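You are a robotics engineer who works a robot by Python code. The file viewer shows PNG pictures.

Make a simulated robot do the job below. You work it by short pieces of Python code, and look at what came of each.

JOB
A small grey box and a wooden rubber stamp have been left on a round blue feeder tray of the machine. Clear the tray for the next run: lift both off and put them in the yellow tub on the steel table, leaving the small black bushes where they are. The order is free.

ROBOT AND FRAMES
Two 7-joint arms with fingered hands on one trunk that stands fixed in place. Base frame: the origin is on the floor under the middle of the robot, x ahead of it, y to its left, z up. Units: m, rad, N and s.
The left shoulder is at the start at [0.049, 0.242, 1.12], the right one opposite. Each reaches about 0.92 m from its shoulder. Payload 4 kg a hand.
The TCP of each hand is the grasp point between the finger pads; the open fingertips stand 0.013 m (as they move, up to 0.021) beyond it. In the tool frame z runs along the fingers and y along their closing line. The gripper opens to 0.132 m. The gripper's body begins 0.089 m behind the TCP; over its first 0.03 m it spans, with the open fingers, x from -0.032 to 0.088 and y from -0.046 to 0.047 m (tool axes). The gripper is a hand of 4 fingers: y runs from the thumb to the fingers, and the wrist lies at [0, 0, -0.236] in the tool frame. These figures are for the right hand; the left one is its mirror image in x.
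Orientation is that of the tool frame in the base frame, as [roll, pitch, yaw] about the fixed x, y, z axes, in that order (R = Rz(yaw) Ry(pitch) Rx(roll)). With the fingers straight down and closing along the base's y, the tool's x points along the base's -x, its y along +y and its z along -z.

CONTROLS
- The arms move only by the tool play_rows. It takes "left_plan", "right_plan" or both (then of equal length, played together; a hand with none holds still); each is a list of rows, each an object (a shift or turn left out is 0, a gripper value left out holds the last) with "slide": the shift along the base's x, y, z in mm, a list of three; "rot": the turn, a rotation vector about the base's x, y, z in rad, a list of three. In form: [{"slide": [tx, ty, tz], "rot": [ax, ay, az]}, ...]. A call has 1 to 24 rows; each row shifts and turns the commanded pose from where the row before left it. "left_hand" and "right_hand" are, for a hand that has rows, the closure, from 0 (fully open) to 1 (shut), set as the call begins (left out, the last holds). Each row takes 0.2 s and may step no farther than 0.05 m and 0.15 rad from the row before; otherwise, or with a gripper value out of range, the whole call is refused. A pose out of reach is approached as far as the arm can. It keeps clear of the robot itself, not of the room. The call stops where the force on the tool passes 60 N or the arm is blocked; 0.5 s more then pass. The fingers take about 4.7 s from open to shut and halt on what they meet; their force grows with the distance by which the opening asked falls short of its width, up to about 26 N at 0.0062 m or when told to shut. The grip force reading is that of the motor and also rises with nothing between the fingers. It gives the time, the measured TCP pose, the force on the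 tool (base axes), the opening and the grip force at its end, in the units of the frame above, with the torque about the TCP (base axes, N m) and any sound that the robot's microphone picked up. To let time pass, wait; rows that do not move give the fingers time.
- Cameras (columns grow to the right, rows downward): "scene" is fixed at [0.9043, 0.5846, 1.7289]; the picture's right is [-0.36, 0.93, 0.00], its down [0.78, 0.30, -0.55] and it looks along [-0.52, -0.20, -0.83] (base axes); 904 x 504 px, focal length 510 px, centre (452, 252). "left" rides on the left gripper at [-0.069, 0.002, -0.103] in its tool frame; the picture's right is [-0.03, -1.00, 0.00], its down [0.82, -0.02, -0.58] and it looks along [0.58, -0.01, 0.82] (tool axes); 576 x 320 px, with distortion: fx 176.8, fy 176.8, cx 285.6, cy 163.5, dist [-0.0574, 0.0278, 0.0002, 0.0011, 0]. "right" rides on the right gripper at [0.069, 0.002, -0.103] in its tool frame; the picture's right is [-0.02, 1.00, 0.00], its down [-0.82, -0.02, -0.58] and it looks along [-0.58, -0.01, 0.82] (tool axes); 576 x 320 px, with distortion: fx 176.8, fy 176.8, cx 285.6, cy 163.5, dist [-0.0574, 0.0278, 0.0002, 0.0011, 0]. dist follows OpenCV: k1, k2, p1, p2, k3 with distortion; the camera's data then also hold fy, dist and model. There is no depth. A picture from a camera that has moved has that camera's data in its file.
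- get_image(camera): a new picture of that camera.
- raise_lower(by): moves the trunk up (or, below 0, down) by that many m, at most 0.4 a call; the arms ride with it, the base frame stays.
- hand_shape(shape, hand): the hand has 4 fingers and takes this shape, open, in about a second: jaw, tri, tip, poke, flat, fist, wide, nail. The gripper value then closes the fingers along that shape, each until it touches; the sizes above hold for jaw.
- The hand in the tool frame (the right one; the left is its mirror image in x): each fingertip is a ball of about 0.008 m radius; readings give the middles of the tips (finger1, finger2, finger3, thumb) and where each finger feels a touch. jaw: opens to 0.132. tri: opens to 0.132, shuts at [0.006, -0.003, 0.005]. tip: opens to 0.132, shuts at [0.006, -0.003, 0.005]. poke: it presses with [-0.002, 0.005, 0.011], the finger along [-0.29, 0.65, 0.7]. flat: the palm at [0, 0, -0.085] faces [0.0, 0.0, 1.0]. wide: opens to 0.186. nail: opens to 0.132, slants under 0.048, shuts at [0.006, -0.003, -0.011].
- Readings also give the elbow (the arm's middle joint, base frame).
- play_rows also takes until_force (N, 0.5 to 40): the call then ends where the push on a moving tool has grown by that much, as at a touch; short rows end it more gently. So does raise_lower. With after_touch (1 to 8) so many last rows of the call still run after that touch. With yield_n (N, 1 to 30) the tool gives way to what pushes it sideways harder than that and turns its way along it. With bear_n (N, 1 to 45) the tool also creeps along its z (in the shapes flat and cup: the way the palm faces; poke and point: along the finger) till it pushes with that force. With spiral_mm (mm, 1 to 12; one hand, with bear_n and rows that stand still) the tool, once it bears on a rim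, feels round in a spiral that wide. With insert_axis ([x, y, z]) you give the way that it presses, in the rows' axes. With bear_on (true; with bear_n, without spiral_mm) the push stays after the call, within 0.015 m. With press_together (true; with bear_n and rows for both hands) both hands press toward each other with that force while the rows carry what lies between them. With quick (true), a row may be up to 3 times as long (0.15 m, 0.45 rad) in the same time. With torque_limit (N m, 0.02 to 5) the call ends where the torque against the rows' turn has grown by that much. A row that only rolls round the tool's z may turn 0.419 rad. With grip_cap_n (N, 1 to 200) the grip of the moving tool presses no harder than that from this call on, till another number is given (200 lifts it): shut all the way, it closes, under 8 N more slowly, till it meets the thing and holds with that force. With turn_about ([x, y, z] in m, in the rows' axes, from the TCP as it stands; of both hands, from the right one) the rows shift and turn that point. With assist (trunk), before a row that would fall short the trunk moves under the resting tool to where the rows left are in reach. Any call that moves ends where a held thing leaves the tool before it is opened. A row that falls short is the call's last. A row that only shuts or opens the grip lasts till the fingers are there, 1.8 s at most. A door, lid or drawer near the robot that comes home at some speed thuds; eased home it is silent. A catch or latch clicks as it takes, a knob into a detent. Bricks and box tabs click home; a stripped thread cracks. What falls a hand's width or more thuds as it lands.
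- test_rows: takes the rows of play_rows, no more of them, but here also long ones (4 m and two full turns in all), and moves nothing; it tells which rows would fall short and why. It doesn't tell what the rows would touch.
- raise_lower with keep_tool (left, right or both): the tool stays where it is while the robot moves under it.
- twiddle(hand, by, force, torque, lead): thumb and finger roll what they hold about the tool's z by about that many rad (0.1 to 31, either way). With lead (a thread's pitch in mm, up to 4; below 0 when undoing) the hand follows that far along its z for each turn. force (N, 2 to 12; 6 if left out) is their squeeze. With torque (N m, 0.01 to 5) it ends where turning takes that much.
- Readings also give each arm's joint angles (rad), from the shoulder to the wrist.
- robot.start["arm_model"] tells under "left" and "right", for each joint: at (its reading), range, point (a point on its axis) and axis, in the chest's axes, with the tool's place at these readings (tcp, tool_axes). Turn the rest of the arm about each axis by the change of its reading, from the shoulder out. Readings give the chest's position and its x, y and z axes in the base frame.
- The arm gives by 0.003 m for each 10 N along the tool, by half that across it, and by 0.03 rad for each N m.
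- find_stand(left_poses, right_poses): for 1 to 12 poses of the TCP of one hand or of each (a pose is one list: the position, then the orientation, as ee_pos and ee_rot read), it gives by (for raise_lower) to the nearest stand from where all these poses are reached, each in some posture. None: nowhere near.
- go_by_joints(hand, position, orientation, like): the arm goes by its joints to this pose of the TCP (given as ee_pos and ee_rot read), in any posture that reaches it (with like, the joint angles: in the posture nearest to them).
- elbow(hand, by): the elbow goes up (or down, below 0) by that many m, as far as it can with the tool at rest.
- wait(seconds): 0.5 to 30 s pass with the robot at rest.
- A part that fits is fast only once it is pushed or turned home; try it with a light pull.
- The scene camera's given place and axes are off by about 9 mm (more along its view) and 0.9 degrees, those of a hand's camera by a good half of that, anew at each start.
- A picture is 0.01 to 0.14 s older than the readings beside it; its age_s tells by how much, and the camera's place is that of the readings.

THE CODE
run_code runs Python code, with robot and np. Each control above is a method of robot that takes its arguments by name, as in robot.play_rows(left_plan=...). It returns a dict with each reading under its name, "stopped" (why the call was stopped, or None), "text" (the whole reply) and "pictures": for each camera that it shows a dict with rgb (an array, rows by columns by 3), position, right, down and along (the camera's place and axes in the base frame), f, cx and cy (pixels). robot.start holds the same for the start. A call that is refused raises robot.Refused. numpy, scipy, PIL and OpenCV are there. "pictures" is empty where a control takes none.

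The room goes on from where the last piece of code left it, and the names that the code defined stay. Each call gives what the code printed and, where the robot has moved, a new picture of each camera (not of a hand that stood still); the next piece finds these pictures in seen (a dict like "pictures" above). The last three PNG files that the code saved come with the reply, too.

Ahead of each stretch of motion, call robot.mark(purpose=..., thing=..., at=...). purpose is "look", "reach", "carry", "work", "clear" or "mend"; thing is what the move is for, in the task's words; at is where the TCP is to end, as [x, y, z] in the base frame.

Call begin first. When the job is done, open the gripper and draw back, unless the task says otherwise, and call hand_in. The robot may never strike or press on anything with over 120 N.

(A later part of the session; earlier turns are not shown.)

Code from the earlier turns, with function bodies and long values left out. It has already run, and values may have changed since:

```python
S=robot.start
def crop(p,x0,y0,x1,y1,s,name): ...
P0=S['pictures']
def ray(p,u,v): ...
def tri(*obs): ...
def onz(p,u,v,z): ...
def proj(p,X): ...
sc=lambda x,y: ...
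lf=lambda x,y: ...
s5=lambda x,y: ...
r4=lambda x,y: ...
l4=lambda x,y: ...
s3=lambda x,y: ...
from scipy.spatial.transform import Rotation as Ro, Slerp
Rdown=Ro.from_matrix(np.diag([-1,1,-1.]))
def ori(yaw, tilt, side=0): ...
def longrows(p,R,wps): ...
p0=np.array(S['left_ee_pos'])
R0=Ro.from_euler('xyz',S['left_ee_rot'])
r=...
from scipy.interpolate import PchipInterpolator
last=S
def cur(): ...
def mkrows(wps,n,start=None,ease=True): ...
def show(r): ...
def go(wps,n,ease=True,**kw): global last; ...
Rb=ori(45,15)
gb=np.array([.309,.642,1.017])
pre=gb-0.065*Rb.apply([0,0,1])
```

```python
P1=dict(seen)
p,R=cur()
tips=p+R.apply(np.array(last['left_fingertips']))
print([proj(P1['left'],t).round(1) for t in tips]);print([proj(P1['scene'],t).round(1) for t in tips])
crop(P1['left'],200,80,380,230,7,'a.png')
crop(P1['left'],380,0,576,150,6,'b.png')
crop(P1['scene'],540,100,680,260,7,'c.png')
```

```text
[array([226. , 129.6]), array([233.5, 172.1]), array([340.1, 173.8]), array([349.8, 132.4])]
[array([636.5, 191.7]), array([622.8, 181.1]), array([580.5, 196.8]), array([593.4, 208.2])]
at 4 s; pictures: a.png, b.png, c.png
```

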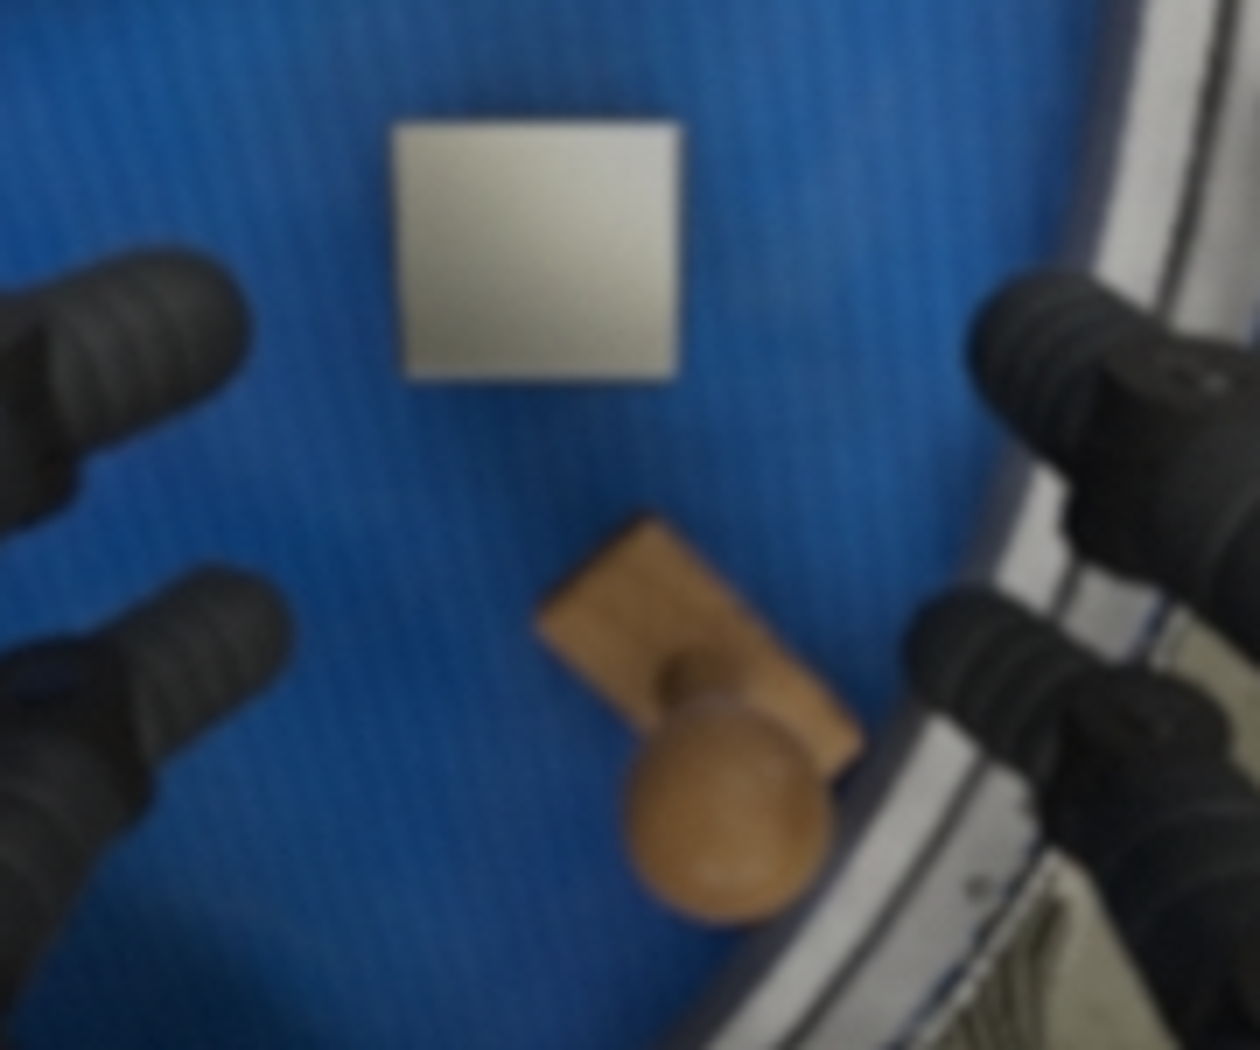

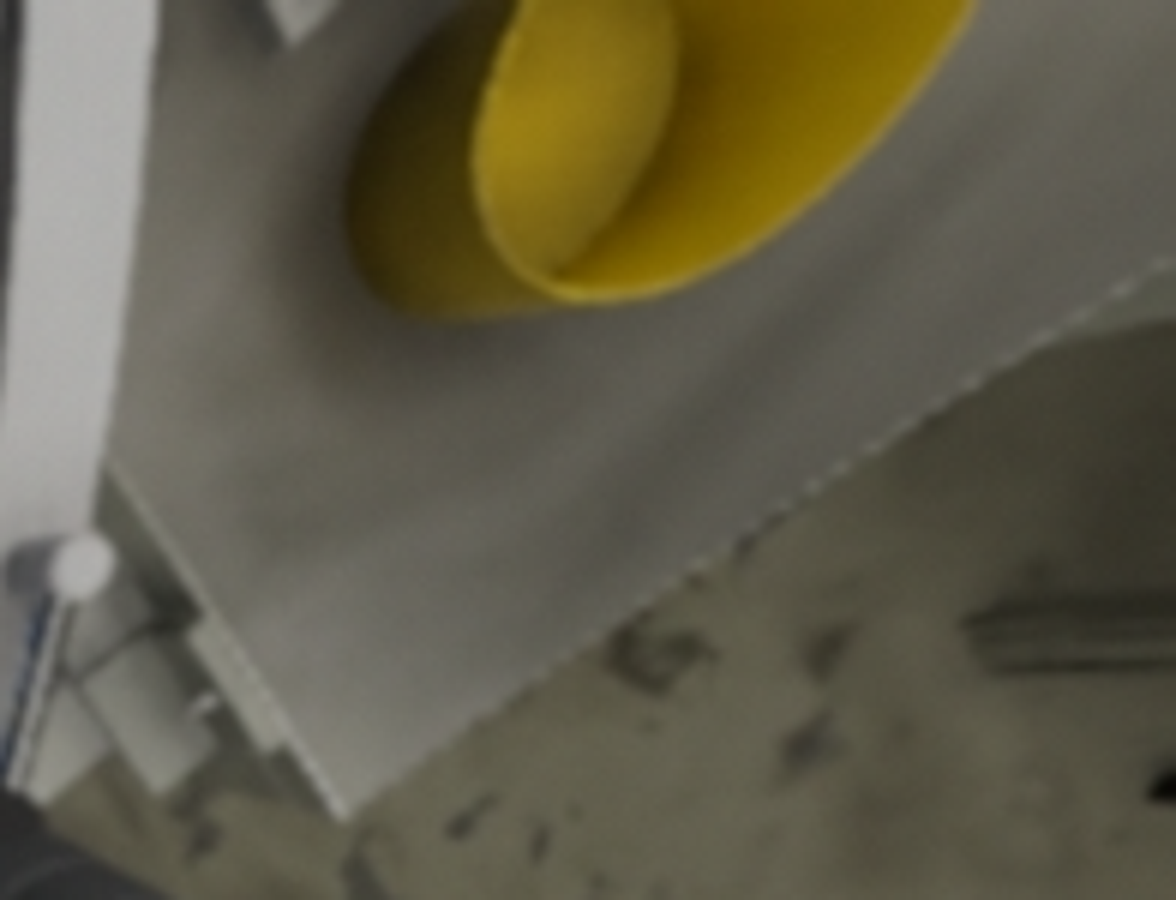

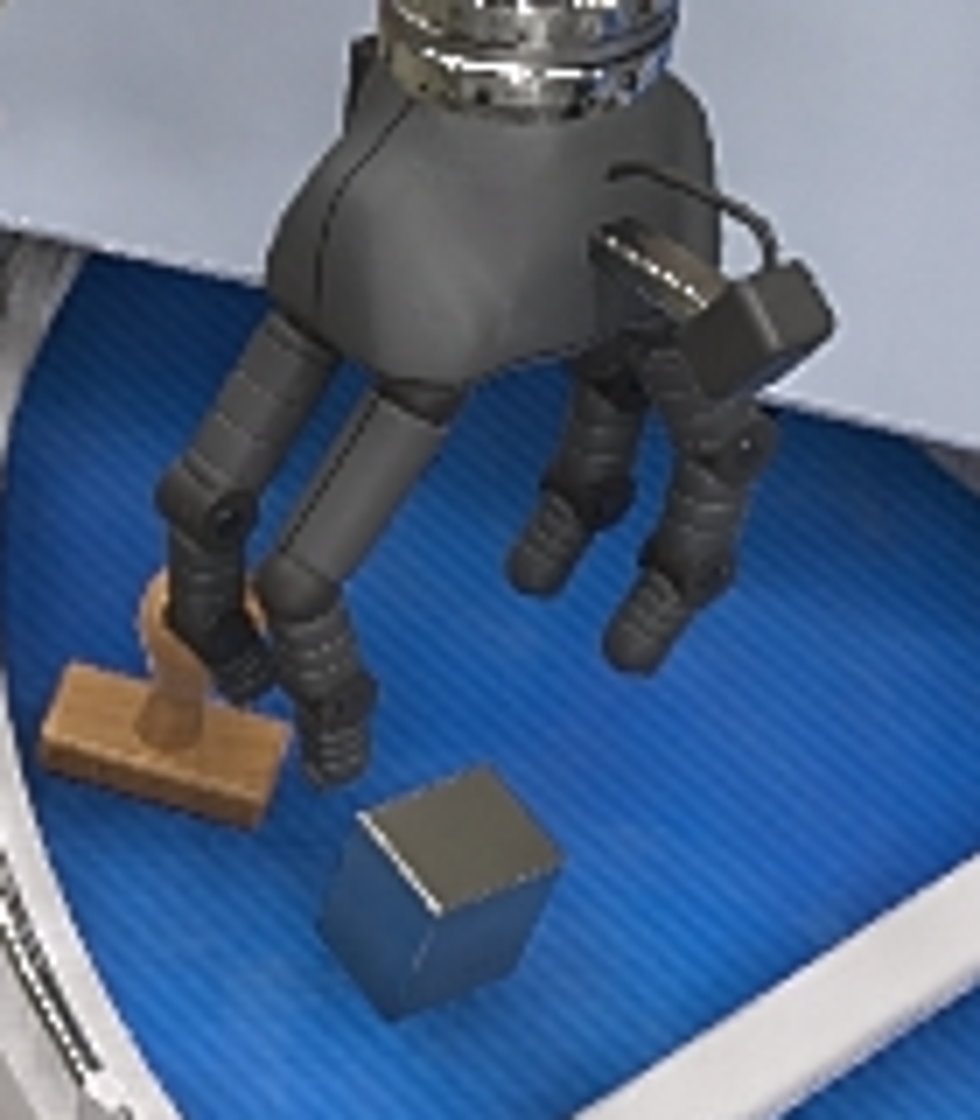

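```python
from scipy.optimize import least_squares
def adj(p,x):
    M=np.c_[p['right'],p['down'],p['along']];U,_,Vt=np.linalg.svd(M);M=U@Vt
    M2=M@Ro.from_rotvec(x[3:]).as_matrix()
    q=dict(p);q['position']=p['position']+M@x[:3];q['right'],q['down'],q['along']=M2.T;return q
def O(cam,P,x0,y0,s): return lambda x,y:(cam,P[cam],np.array([x0+x/s-.5,y0+y/s-.5]))
oS=O('scene',P0,520,160,8);oL0=O('left',P0,140,55,8);oL1=O('left',P1,200,80,7);oL1b=O('left',P1,380,0,6);oS1=O('scene',P1,540,100,7)
oS5=O('scene',P0,380,330,5);oR4=O('right',P0,288,0,4);oL4=O('left',P0,0,0,4);oS3=O('scene',P0,452,0,3);oS8=O('scene',P0,400,380,8)
known=[(tips[i],o) for i,o in enumerate([oL1(175,322),oL1(228,628),oL1(968,650),oL1(1045,348)])]+[(tips[i],o) for i,o in enumerate([oS1(634,643),oS1(537,567),oS1(243,668),oS1(333,755)])]
known.append((p0+R0.apply(S['left_fingertips'][0]),oS3(287,342)))
pts={'knob':[oS(393,225),oL0(590,475),oL1(729,820)],
'b1':[oS(570,450),oL0(354,292),oL1(680,381)],'b2':[oS(715,393),oL0(278,408),oL1(403,381)],'b3':[oS(805,505),oL0(140,305),oL1(390,120)],'b4':[oS(660,564),oL0(212,176),oL1(684,120)],
's1':[oS(205,358),oL0(770,348),oL1(866,742)],'s2':[oS(465,432),oL0(528,348),oL1(652,512)],'s3':[oS(243,276),oL0(780,470)],'s4':[oS(495,347),oL1(532,622)],
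'corner':[oS5(72,35),oR4(300,350),oL1b(342,822)],'bolt':[oS5(398,58),oR4(447,279)],'dot':[oS5(565,32),oR4(536,227),oL4(1038,38)],
'post':[oS3(308,770),oL1b(83,567),oL4(776,98)],'cov':[oS3(253,350),oL4(1073,712)],'wb':[oS5(697,657),oR4(958,917)]}
ci={'scene':0,'left':1,'right':2}
def BA():
    names=list(pts)
    X0=np.concatenate([np.zeros(18)]+[tri(*[(o[1],*o[2]) for o in pts[n]])[0] for n in names])
    sig=np.r_[[.006,.006,.009],[.011]*3,[.003]*3,[.007]*3,[.003]*3,[.007]*3]
    def res(x):
        r=[x[:18]/sig]
        e=lambda X,o:(proj(adj(o[1],x[6*ci[o[0]]:6*ci[o[0]]+6]),X)-o[2])/.6
        for X,o in known:r.append(e(X,o))
        for i,n in enumerate(names):
            for o in pts[n]:r.append(e(x[18+3*i:21+3*i],o))
        return np.concatenate(r)
    s=least_squares(res,X0,loss='soft_l1',x_scale=.01)
    print('rms',np.sqrt(np.mean(s.fun**2)),np.abs(s.fun).max());print(s.x[:18].reshape(3,6).round(4))
    W={n:s.x[18+3*i:21+3*i] for i,n in enumerate(names)}
    for n in W:print(n,W[n].round(4))
    return {c:s.x[6*i:6*i+6] for c,i in ci.items()},W
cal,W=BA()
def fitcircle(obs,x0):
    def res(x):
        return [np.linalg.norm((lambda o_,d:(o_+d*(x[2]-o_[2])/d[2]))(*ray(adj(o[1],cal[o[0]]),*o[2]))[:2]-x[:2])-x[3] for o in obs]
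    s=least_squares(res,x0);return s.x.round(4),np.abs(s.fun).max().round(4)
rim=[oS8(*q) for q in [(420,135),(162,400),(682,400),(425,672),(235,215),(610,215),(240,595)]]+[oL1b(*q) for q in [(520,5),(473,160),(510,260),(610,298),(760,245),(880,135),(972,5)]]
flo=[oS8(*q) for q in [(420,248),(214,450),(618,450),(275,308),(560,308)]]+[oL1b(*q) for q in [(676,20),(668,110),(625,205),(560,270)]]
print('rim',fitcircle(rim,[.68,.5,.82,.057]));print('floor',fitcircle(flo,[.68,.5,.76,.047]))
```

```text
rms 0.6176150856698696 2.2806710420668237
[[-0.0042 -0.0021  0.0024 -0.0064  0.0178 -0.0074]
 [ 0.0028  0.0028  0.0006  0.005  -0.0127 -0.0074]
 [-0.0007  0.0017  0.0008 -0.0093 -0.0037  0.0034]]
knob [0.2701 0.5746 1.0386]
b1 [0.3073 0.6257 1.0251]
b2 [0.2789 0.6527 1.0241]
b3 [0.3026 0.678  1.0235]
b4 [0.3309 0.6509 1.0246]
s1 [0.2842 0.5441 0.9893]
s2 [0.2852 0.6055 0.9909]
s3 [0.2541 0.5454 0.988 ]
s4 [0.2556 0.6057 0.9911]
corner [0.5408 0.3352 0.7646]
bolt [0.4916 0.4594 0.7394]
dot [0.4553 0.5209 0.7388]
post [0.4038 0.5875 1.0133]
cov [0.1467 0.4756 1.0662]
wb [0.7709 0.6163 1.1603]
rim (array([0.6833, 0.5152, 0.8227, 0.0563]), np.float64(0.001))
floor (array([0.6829, 0.5147, 0.7699, 0.046 ]), np.float64(0.0007))
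at 4 s; pictures: none, as the robot has not moved
```

```python
bc=np.mean([W[k] for k in('b1','b2','b3','b4')],axis=0)
Rb=ori(46.5,15)
gb=bc+[0,0,-.0145]-0.0055*Rb.apply([0,0,1])
print(gb)
robot.mark(purpose='reach',thing='small grey box',at=gb.tolist())
go([(gb-.03*Rb.apply([0,0,1]),Rb),(gb,Rb)],7,left_hand=0.56)
P2={c:robot.get_image(camera=c)['pictures'][c] for c in('left','scene')}
crop(P2['left'],200,80,380,230,6,'a.png')
crop(P2['scene'],540,140,680,270,7,'b.png')
print([((proj(adj(P2['left'],cal['left']),W[k])+.5-[200,80])*6).round() for k in('b1','b2','b3','b4')])
```

```text
[0.30392841 0.6507956  1.01516131]
time_s: 5.3
left_ee_pos: [0.3032, 0.6506, 1.0154]
left_ee_rot: [3.14, 0.256, -2.335]
left_ft_force: [0.1, 0.0, -0.4]
left_ft_torque: [0.0, 0.01, -0.01]
left_width: 0.0579
left_gripper_force: 0.1
left_shape: jaw
left_fingertips: [[-0.018, 0.0375, 0.005], [0.0184, 0.0369, 0.0051], [0.0183, -0.0369, 0.0046], [-0.0174, -0.0361, 0.0047]]
left_joint angles: [0.89, 2.161, -0.81, 1.922, -1.342, 1.295, -0.826]
left_elbow: [-0.0608, 0.5508, 1.2608]
left joints allow a turn about the tool's z of: [2.094, -4.189]
trunk travel left (down, up): [-0.347, 0.408]
chest position: [0.0305, -0.0002, 1.1202]
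chest axes: [[0.9936, -0.0001, -0.113], [0.0001, 1.0, 0.0], [0.113, 0.0, 0.9936]]
stopped None
[array([692., 622.]), array([347., 609.]), array([335., 304.]), array([716., 317.])]
at 5 s; pictures: scene, left, a.png, b.png
```

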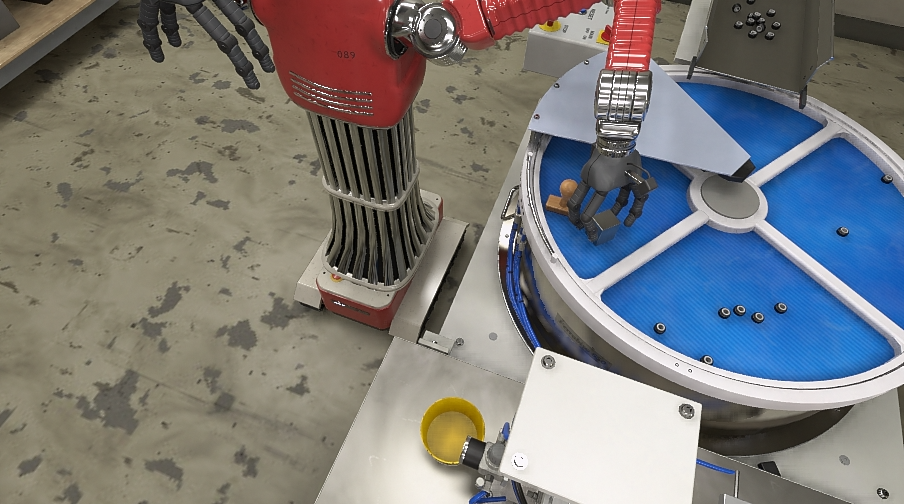

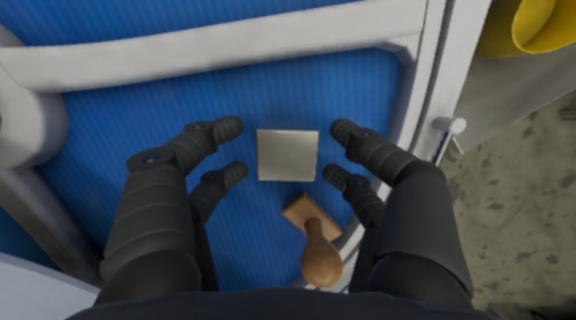

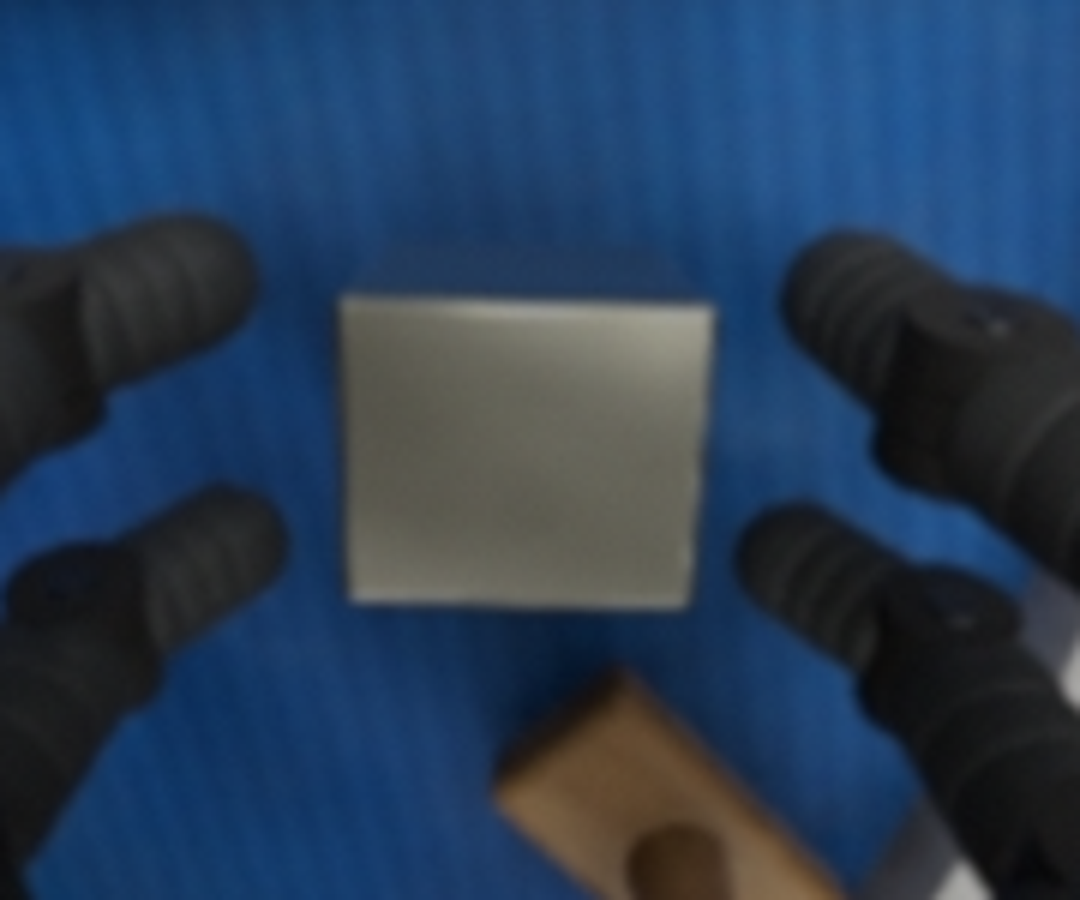

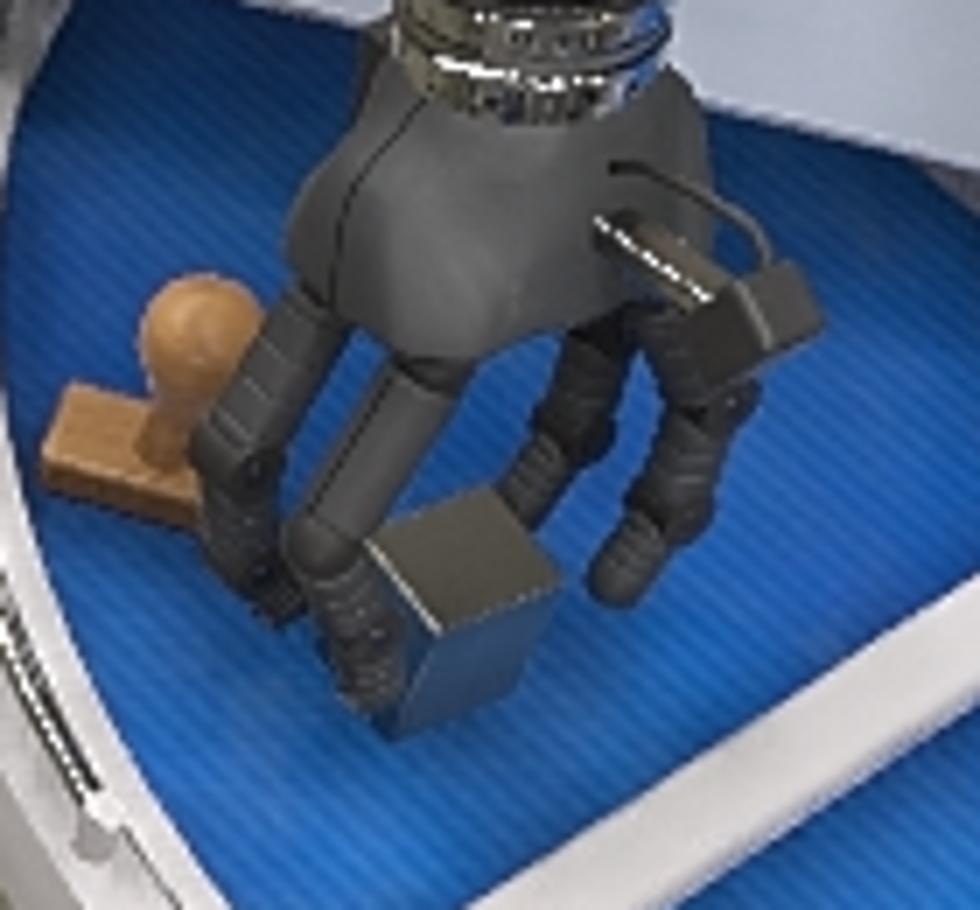

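```python
Z={'slide':[0,0,0],'rot':[0,0,0]}
last=robot.play_rows(left_plan=[{'slide':[1.3,0.9,0]}]+[Z]*5,left_hand=1.0,grip_cap_n=14);show(last)
```

```text
time_s: 6.8
left_ee_pos: [0.3041, 0.6526, 1.0142]
left_ee_rot: [3.14, 0.256, -2.333]
left_ft_force: [0.0, 0.0, -0.2]
left_mean force: [-0.39, -0.15, -0.01]
left_ft_torque: [-0.01, -0.03, 0.03]
left_width: 0.0348
left_gripper_force: 13.7
left_shape: jaw
left_fingertips: [[-0.0183, 0.0251, 0.0045], [0.0176, 0.0249, 0.005], [0.0177, -0.0249, 0.0056], [-0.0186, -0.0238, 0.0052]]
left_touch: [[-0.0153, 0.0202, 0.0037], [0.0186, 0.0195, 0.0047], [0.018, -0.0203, 0.0055], [-0.0164, -0.0183, 0.0028]]
left_joint angles: [0.887, 2.157, -0.808, 1.915, -1.344, 1.295, -0.827]
left_elbow: [-0.0606, 0.549, 1.2615]
left joints allow a turn about the tool's z of: [2.094, -4.189]
trunk travel left (down, up): [-0.347, 0.408]
chest position: [0.0306, -0.0001, 1.1202]
chest axes: [[0.9936, -0.0001, -0.1131], [0.0001, 1.0, -0.0001], [0.1131, 0.0001, 0.9936]]
stopped None
at 7 s; pictures: scene, left
```

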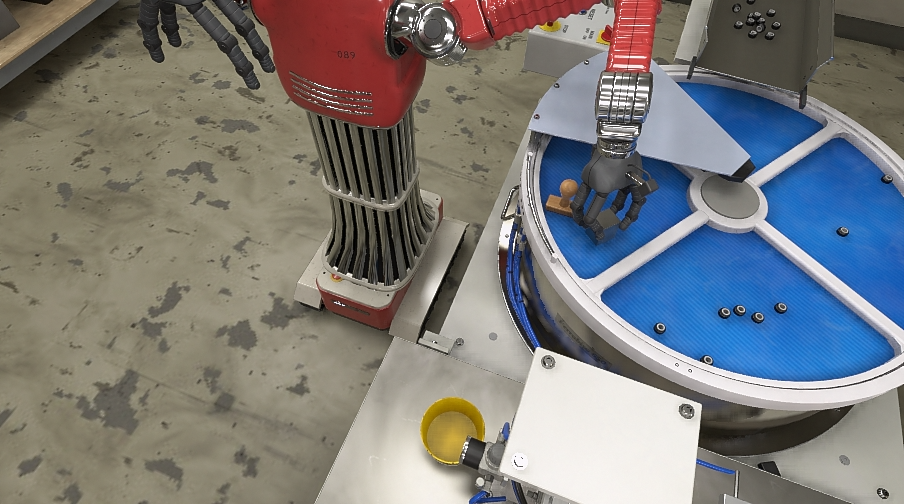

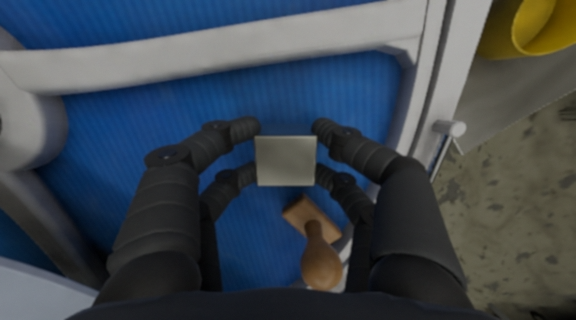

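```python
pg,Rg=cur()
robot.mark(purpose='carry',thing='small grey box',at=[.693,.515,.812])
go([(pg+[0.002,0,.05],Rg),(pg+[0.02,-.004,.095],ori(42,15))],6)
if last['left_width']>0.032 and not last['stopped']:
    go([([.45,.575,1.12],ori(22,18)),([.585,.505,1.06],ori(3,22))],12)
```

```text
time_s: 8.4
left_ee_pos: [0.3255, 0.6471, 1.1111]
left_ee_rot: [3.141, 0.262, -2.402]
left_ft_force: [0.3, 0.1, -0.1]
left_ft_torque: [0.01, 0.04, 0.01]
left_width: 0.0348
left_gripper_force: 13.7
left_shape: jaw
left_fingertips: [[-0.0183, 0.0251, 0.0045], [0.0176, 0.0249, 0.005], [0.0177, -0.0249, 0.0056], [-0.0186, -0.0238, 0.0052]]
left_touch: [[-0.0154, 0.0217, 0.0037], [0.018, 0.0202, 0.0053], [0.0188, -0.0195, 0.0054], [-0.0161, -0.0189, 0.0039]]
left_joint angles: [0.771, 2.136, -0.482, 1.752, -1.244, 1.513, -0.93]
left_elbow: [-0.0365, 0.5467, 1.2756]
left joints allow a turn about the tool's z of: [2.094, -4.189]
trunk travel left (down, up): [-0.347, 0.408]
chest position: [0.0307, -0.0001, 1.1202]
chest axes: [[0.9936, -0.0001, -0.1131], [0.0, 1.0, -0.0001], [0.1131, 0.0001, 0.9936]]
stopped None
time_s: 9.8
left_ee_pos: [0.4141, 0.595, 1.118]
left_ee_rot: [-3.137, 0.302, -2.657]
left_ft_force: [-0.4, -0.5, -0.5]
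left_ft_torque: [0.03, -0.04, -0.01]
left_width: 0.0081
left_gripper_force: 0.1
left_shape: jaw
left_fingertips: [[-0.0181, 0.011, 0.0055], [0.0175, 0.0111, 0.0048], [0.0181, -0.0115, 0.0048], [-0.0194, -0.0133, 0.0054]]
left_joint angles: [0.422, 2.03, -0.086, 1.7, -1.257, 1.487, -1.018]
left_elbow: [0.0313, 0.5615, 1.2741]
left joints allow a turn about the tool's z of: [1.92, -4.363]
trunk travel left (down, up): [-0.347, 0.408]
chest position: [0.0301, -0.0001, 1.1203]
chest axes: [[0.9936, 0.0, -0.1126], [0.0, 1.0, -0.0001], [0.1126, 0.0001, 0.9936]]
stopped in row 5 (left hand): the held thing left the tool; the commanded pose is now the measured one
stopped stopped in row 5 (left hand): the held thing left the tool; the commanded pose is now the measured one
at 10 s; pictures: scene, left
```

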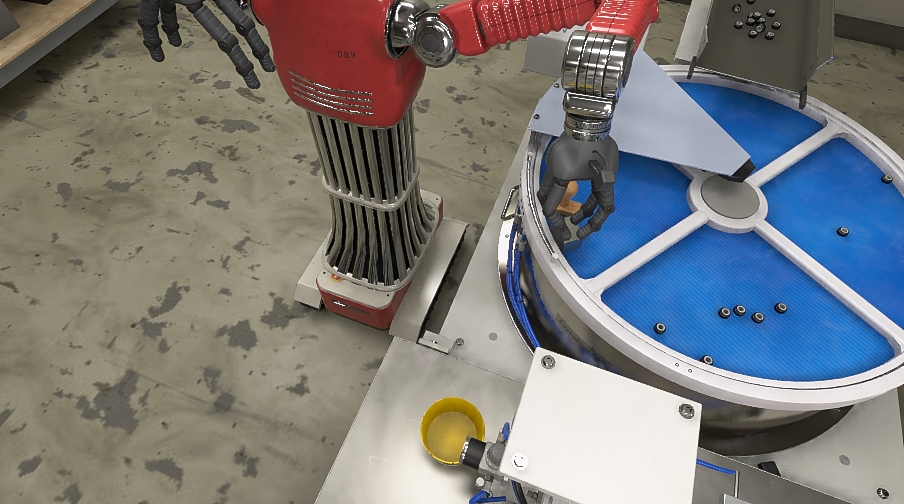

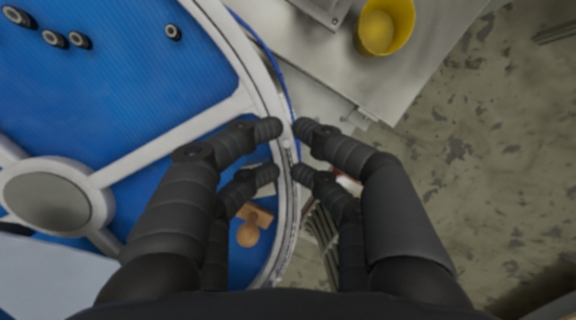

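```python
P3={c:robot.get_image(camera=c)['pictures'][c] for c in('left','scene','right')}
crop(P3['left'],200,130,320,260,8,'a.png')
crop(P3['scene'],520,170,640,280,8,'b.png')
crop(P3['left'],290,0,450,130,7,'c.png')
```

```text
at 10 s; pictures: a.png, b.png, c.png
```

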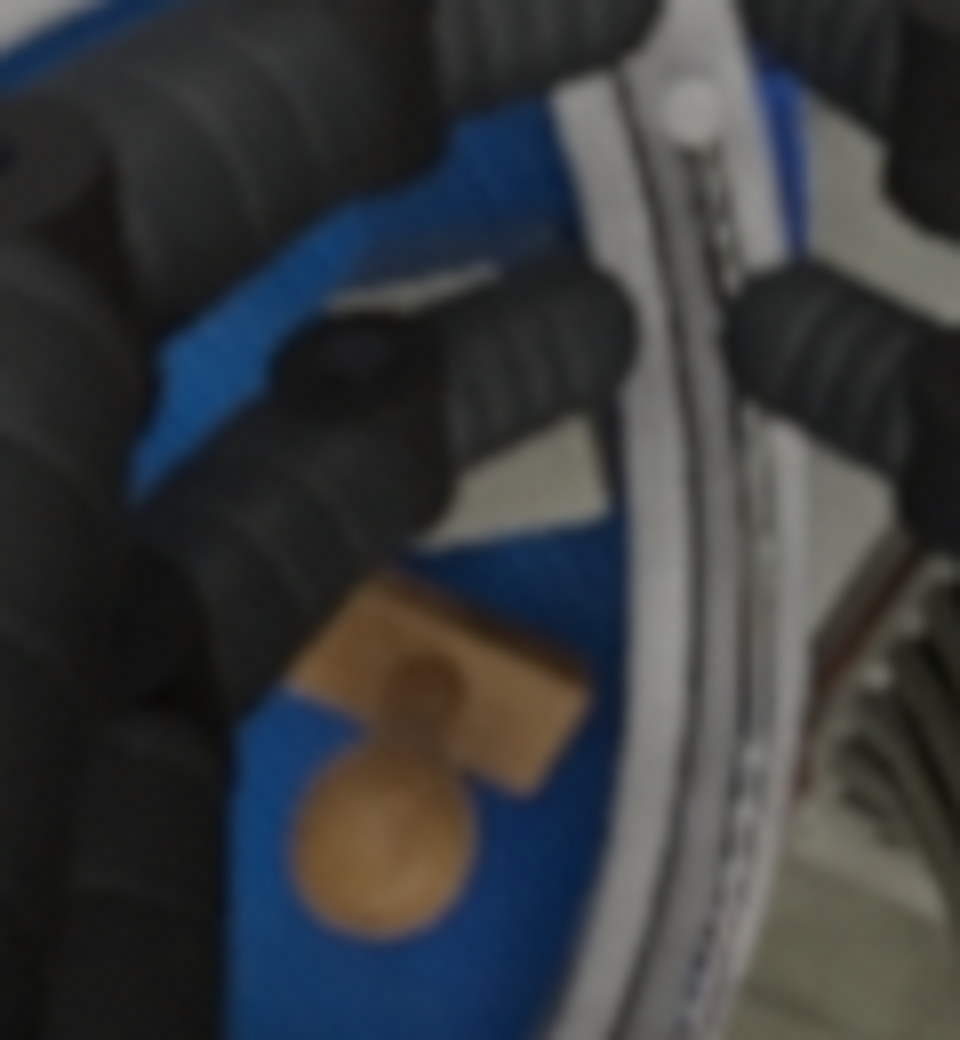

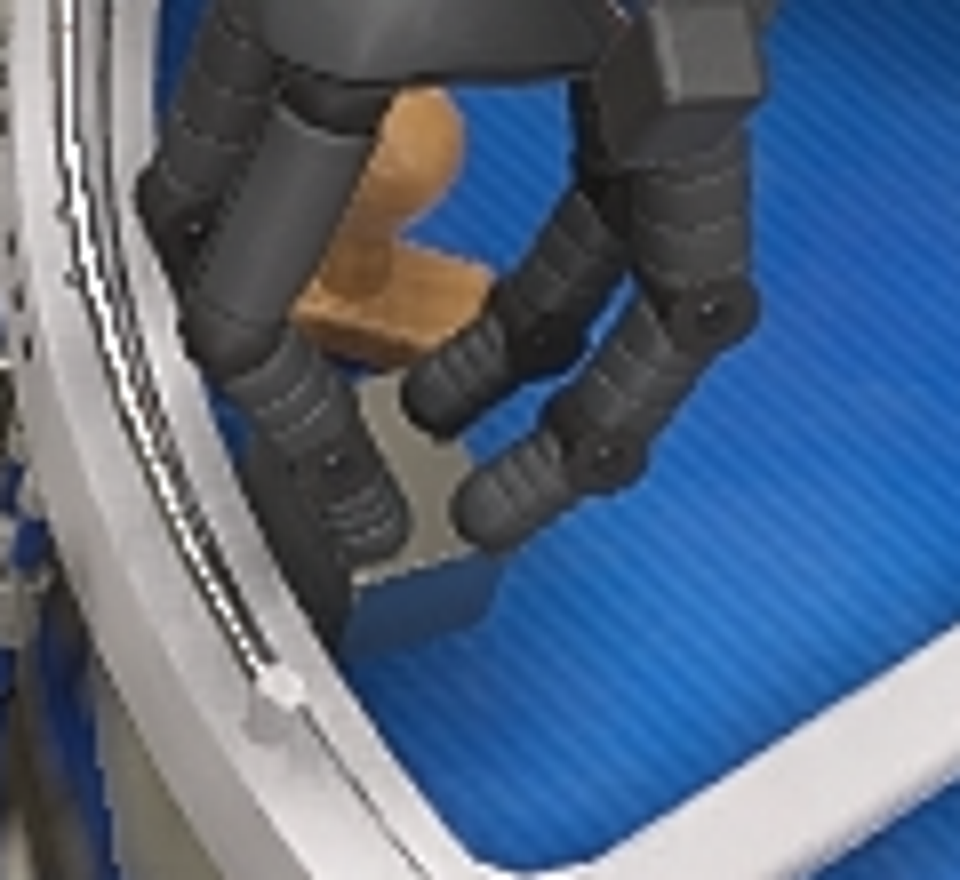

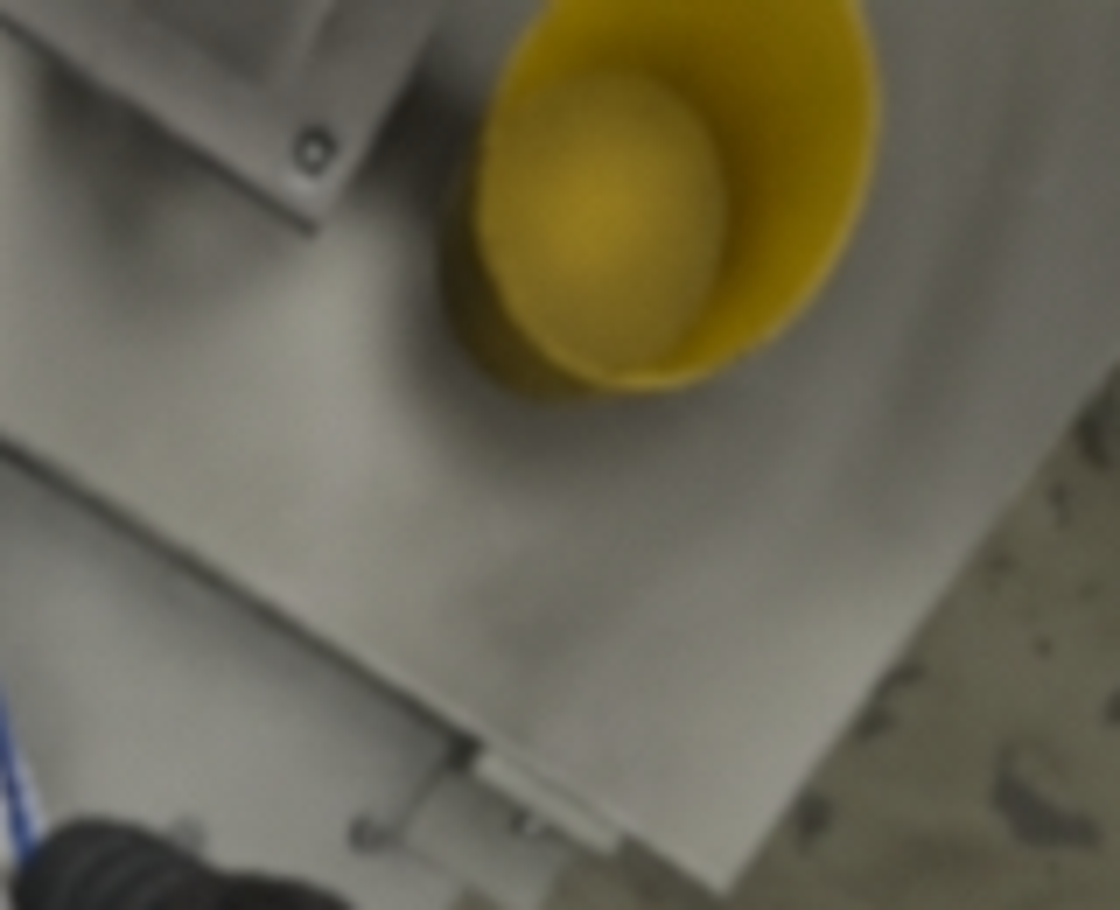

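```python
oL3=O('left',P3,200,130,8);oS3b=O('scene',P3,520,170,8);oL3c=O('left',P3,290,0,7);oL2=O('left',P2,200,80,6);oL2f=O('left',P2,0,0,1)
pts['b1'].append(oL2(692,610));pts['b2'].append(oL2(348,602));pts['b3'].append(oL2(338,294));pts['b4'].append(oL2(716,304))
pts['knob']+=[oL3(383,845)]
pts['s1']+=[oL3(594,693)];pts['s3']+=[oL3(528,800)];pts['s4']+=[oL3(283,685),oL2(495,798)];pts['s2']+=[oL3(368,585)]
pts['post']+=[oL3(692,112),oL2f(458.5,125.5)]
pts['corner']+=[oL3c(725,893)];pts['bolt']+=[oL3c(368,832)]
cal,W=BA()
A=lambda o:(adj(o[1],cal[o[0]]),*o[2])
T=lambda *os:tri(*[A(o) for o in os])
rim+= [oL3c(*q) for q in [(552,3),(480,170),(520,320),(640,386),(790,315),(878,110)]]
flo+= [oL3c(*q) for q in [(610,70),(700,125),(727,220),(690,330)]]
print('rim',fitcircle(rim,[.68,.5,.82,.057]));print('floor',fitcircle(flo,[.68,.5,.76,.047]))
print('old box bottom',T(oS(610,688),oL0(315,145),oL2(672,250)))
for z in (1.008,):
    print([onz(*A(o),z) for o in [oL3(612,515),oL3(410,552),oL3(327,300),oL3(500,268),oL3(585,415),oS3b(352,585),oS3b(470,552),oS3b(365,380)]])
# rim inner top edge
rin=[oL3(*q) for q in [(550,100),(585,240),(625,420),(630,600),(612,800),(560,1000)]]+[oS(*q) for q in [(160,200),(180,350),(215,480),(290,660),(370,795)]]+[oL1(*q) for q in [(1143,5),(1125,150),(1095,270),(1000,580),(930,720),(830,880),(710,1045)]]+[oS3(*q) for q in[(560,1000),(900,1130),(1200,1120)]]
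print('rim inner',fitcircle(rin,[.16,.85,.995,.34]))
crop(P2['left'],330,0,500,260,5,'a.png')
crop(P0['scene'],510,170,620,310,8,'b.png')
```

```text
rms 1.1187287904397438 9.257347876065676
[[-0.0019 -0.0024 -0.0024 -0.0081  0.0137 -0.0087]
 [ 0.0024  0.0036  0.0008  0.0105 -0.0099 -0.0058]
 [-0.0009  0.0016  0.0007 -0.0139 -0.0043  0.0024]]
knob [0.2702 0.5742 1.0373]
b1 [0.3075 0.6258 1.0232]
b2 [0.2788 0.6529 1.0225]
b3 [0.3028 0.6784 1.0217]
b4 [0.3314 0.6512 1.0228]
s1 [0.2843 0.5436 0.9878]
s2 [0.2851 0.6044 0.9909]
s3 [0.2559 0.5443 0.9894]
s4 [0.2556 0.6046 0.9885]
corner [0.5434 0.3341 0.7633]
bolt [0.4948 0.4591 0.7388]
dot [0.458  0.5202 0.7382]
post [0.4047 0.5876 1.0129]
cov [0.15   0.4748 1.0682]
wb [0.7729 0.618  1.1605]
rim (array([0.6865, 0.5146, 0.823 , 0.0564]), np.float64(0.0014))
floor (array([0.6864, 0.5147, 0.7703, 0.0463]), np.float64(0.0009))
old box bottom (array([0.3321, 0.6513, 0.9785]), [0.0007, 0.0008, 0.0008])
[array([0.3317, 0.5636, 1.008 ]), array([0.3069, 0.5923, 1.008 ]), array([0.3438, 0.626 , 1.008 ]), array([0.3635, 0.6025, 1.008 ]), array([0.3466, 0.577 , 1.008 ]), array([0.3694, 0.596 , 1.008 ]), array([0.3514, 0.6177, 1.008 ]), array([0.3142, 0.585 , 1.008 ])]
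rim inner (array([0.1455, 0.8592, 0.9923, 0.3514]), np.float64(0.0034))
at 10 s; pictures: a.png, b.png
```

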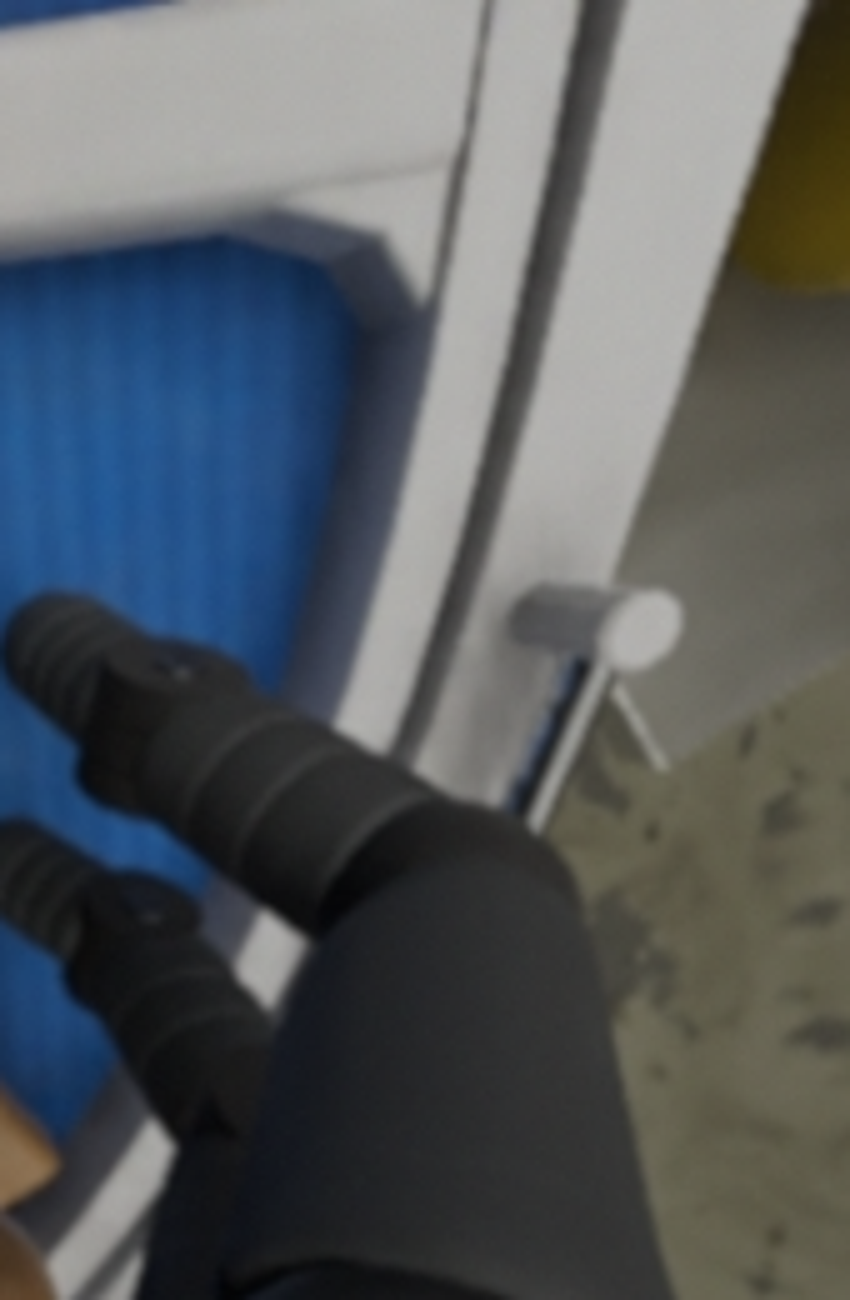

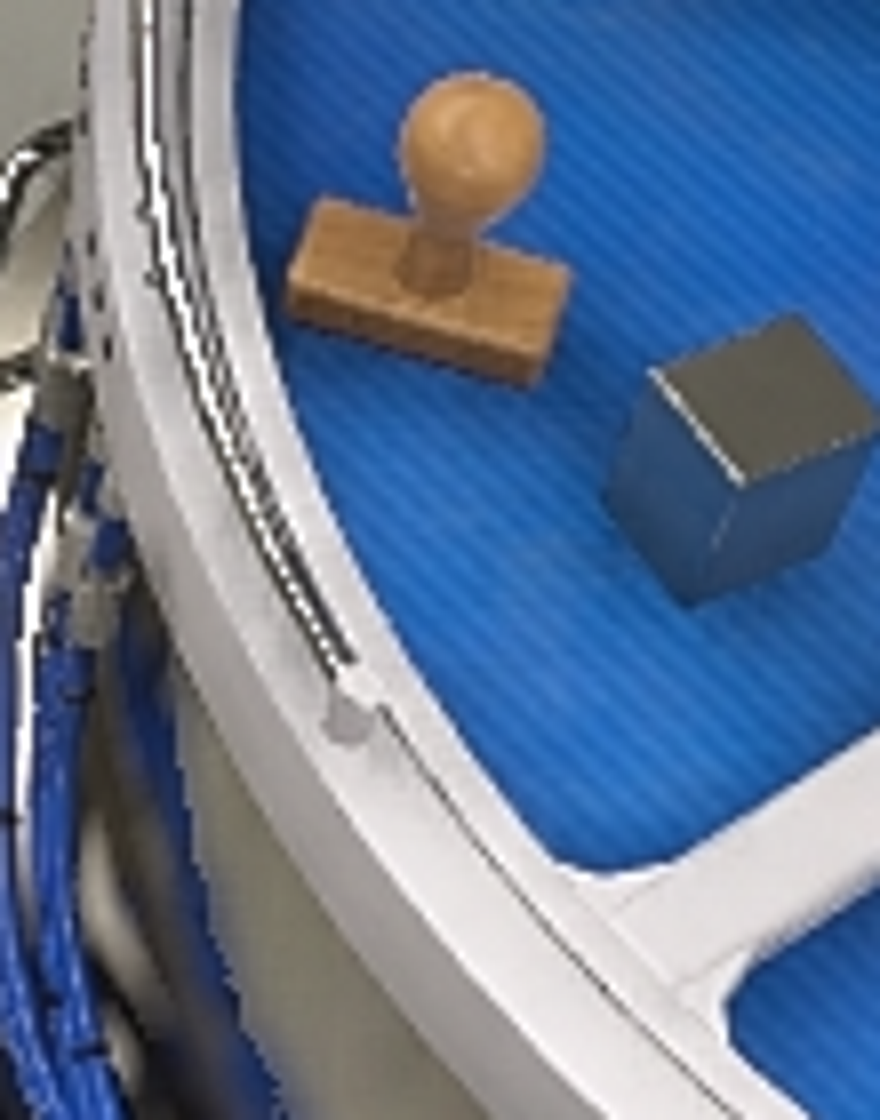

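```python
p3,R3=cur()
p2=np.array([0.3032,0.6506,1.0154]);R2=Ro.from_euler('xyz',[3.14,0.256,-2.335])
def ontool(o,p,R,x):
    o_,d=ray(*A(o));o_=R.inv().apply(o_-p);d=R.inv().apply(d);return (o_+d*(x-o_[0])/d[0]).round(4)
oS2=O('scene',P2,540,140,7);oL3f=O('left',P3,0,0,1)
print('P3 f1',[ontool(o,p3,R3,x) for o,x in [(oS3b(495,508),-.018),(oS3b(603,457),-.026),(oS3b(712,315),-.027),(oL3f(188,150),-.027)]])
print('P3 th',[ontool(o,p3,R3,x) for o,x in [(oS3b(368,520),-.018),(oS3b(335,462),-.026)]])
print('P2 f1',[ontool(o,p2,R2,x) for o,x in [(oL2f(200,126),-.026),(oL2f(150,157),-.027),(oS2(735,403),-.027)]])
print('P2 th',[ontool(o,p2,R2,x) for o,x in [(oL2(985,320),-.026),(oL2(950,605),.010),(oL2f(421,183),-.018)]])
for z in (1.005,1.01,1.015):
    c=np.array([0.1455,0.8592])
    print(z,[round(np.linalg.norm(onz(*A(o),z)[:2]-c),4) for o in [oL2f(330+600/5,680/5),oL2f(330+535/5,825/5),O('scene',P0,510,170,8)(320,640),O('scene',P0,510,170,8)(230,455),oL3(740,260),oL3(785,480),oL3(775,740)]])
crop(P3['left'],230,100,330,300,6,'a.png')
crop(P1['left'],300,60,420,280,6,'b.png')
crop(P0['left'],170,0,300,170,7,'c.png')
```

```text
P3 f1 [array([-0.018 ,  0.0122,  0.0044]), array([-0.026 ,  0.0273, -0.0118]), array([-0.027 ,  0.0417, -0.0423]), array([-0.027 ,  0.0411, -0.0421])]
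P3 th [array([-0.018 , -0.0119,  0.0046]), array([-0.026 , -0.023 , -0.0158])]
P2 f1 [array([-0.026 ,  0.0503, -0.0102]), array([-0.027 ,  0.0563, -0.0452]), array([-0.027 ,  0.0561, -0.0476])]
P2 th [array([-0.026 , -0.0425, -0.0144]), array([ 0.01  , -0.0492, -0.0121]), array([-0.018 , -0.0584, -0.0465])]
1.005 [np.float64(0.38), np.float64(0.3799), np.float64(0.3733), np.float64(0.3741), np.float64(0.3773), np.float64(0.381), np.float64(0.3807)]
1.01 [np.float64(0.3752), np.float64(0.3751), np.float64(0.3756), np.float64(0.376), np.float64(0.3774), np.float64(0.3808), np.float64(0.3802)]
1.015 [np.float64(0.3704), np.float64(0.3702), np.float64(0.3779), np.float64(0.3778), np.float64(0.3775), np.float64(0.3806), np.float64(0.3795)]
at 10 s; pictures: a.png, b.png, c.png
```

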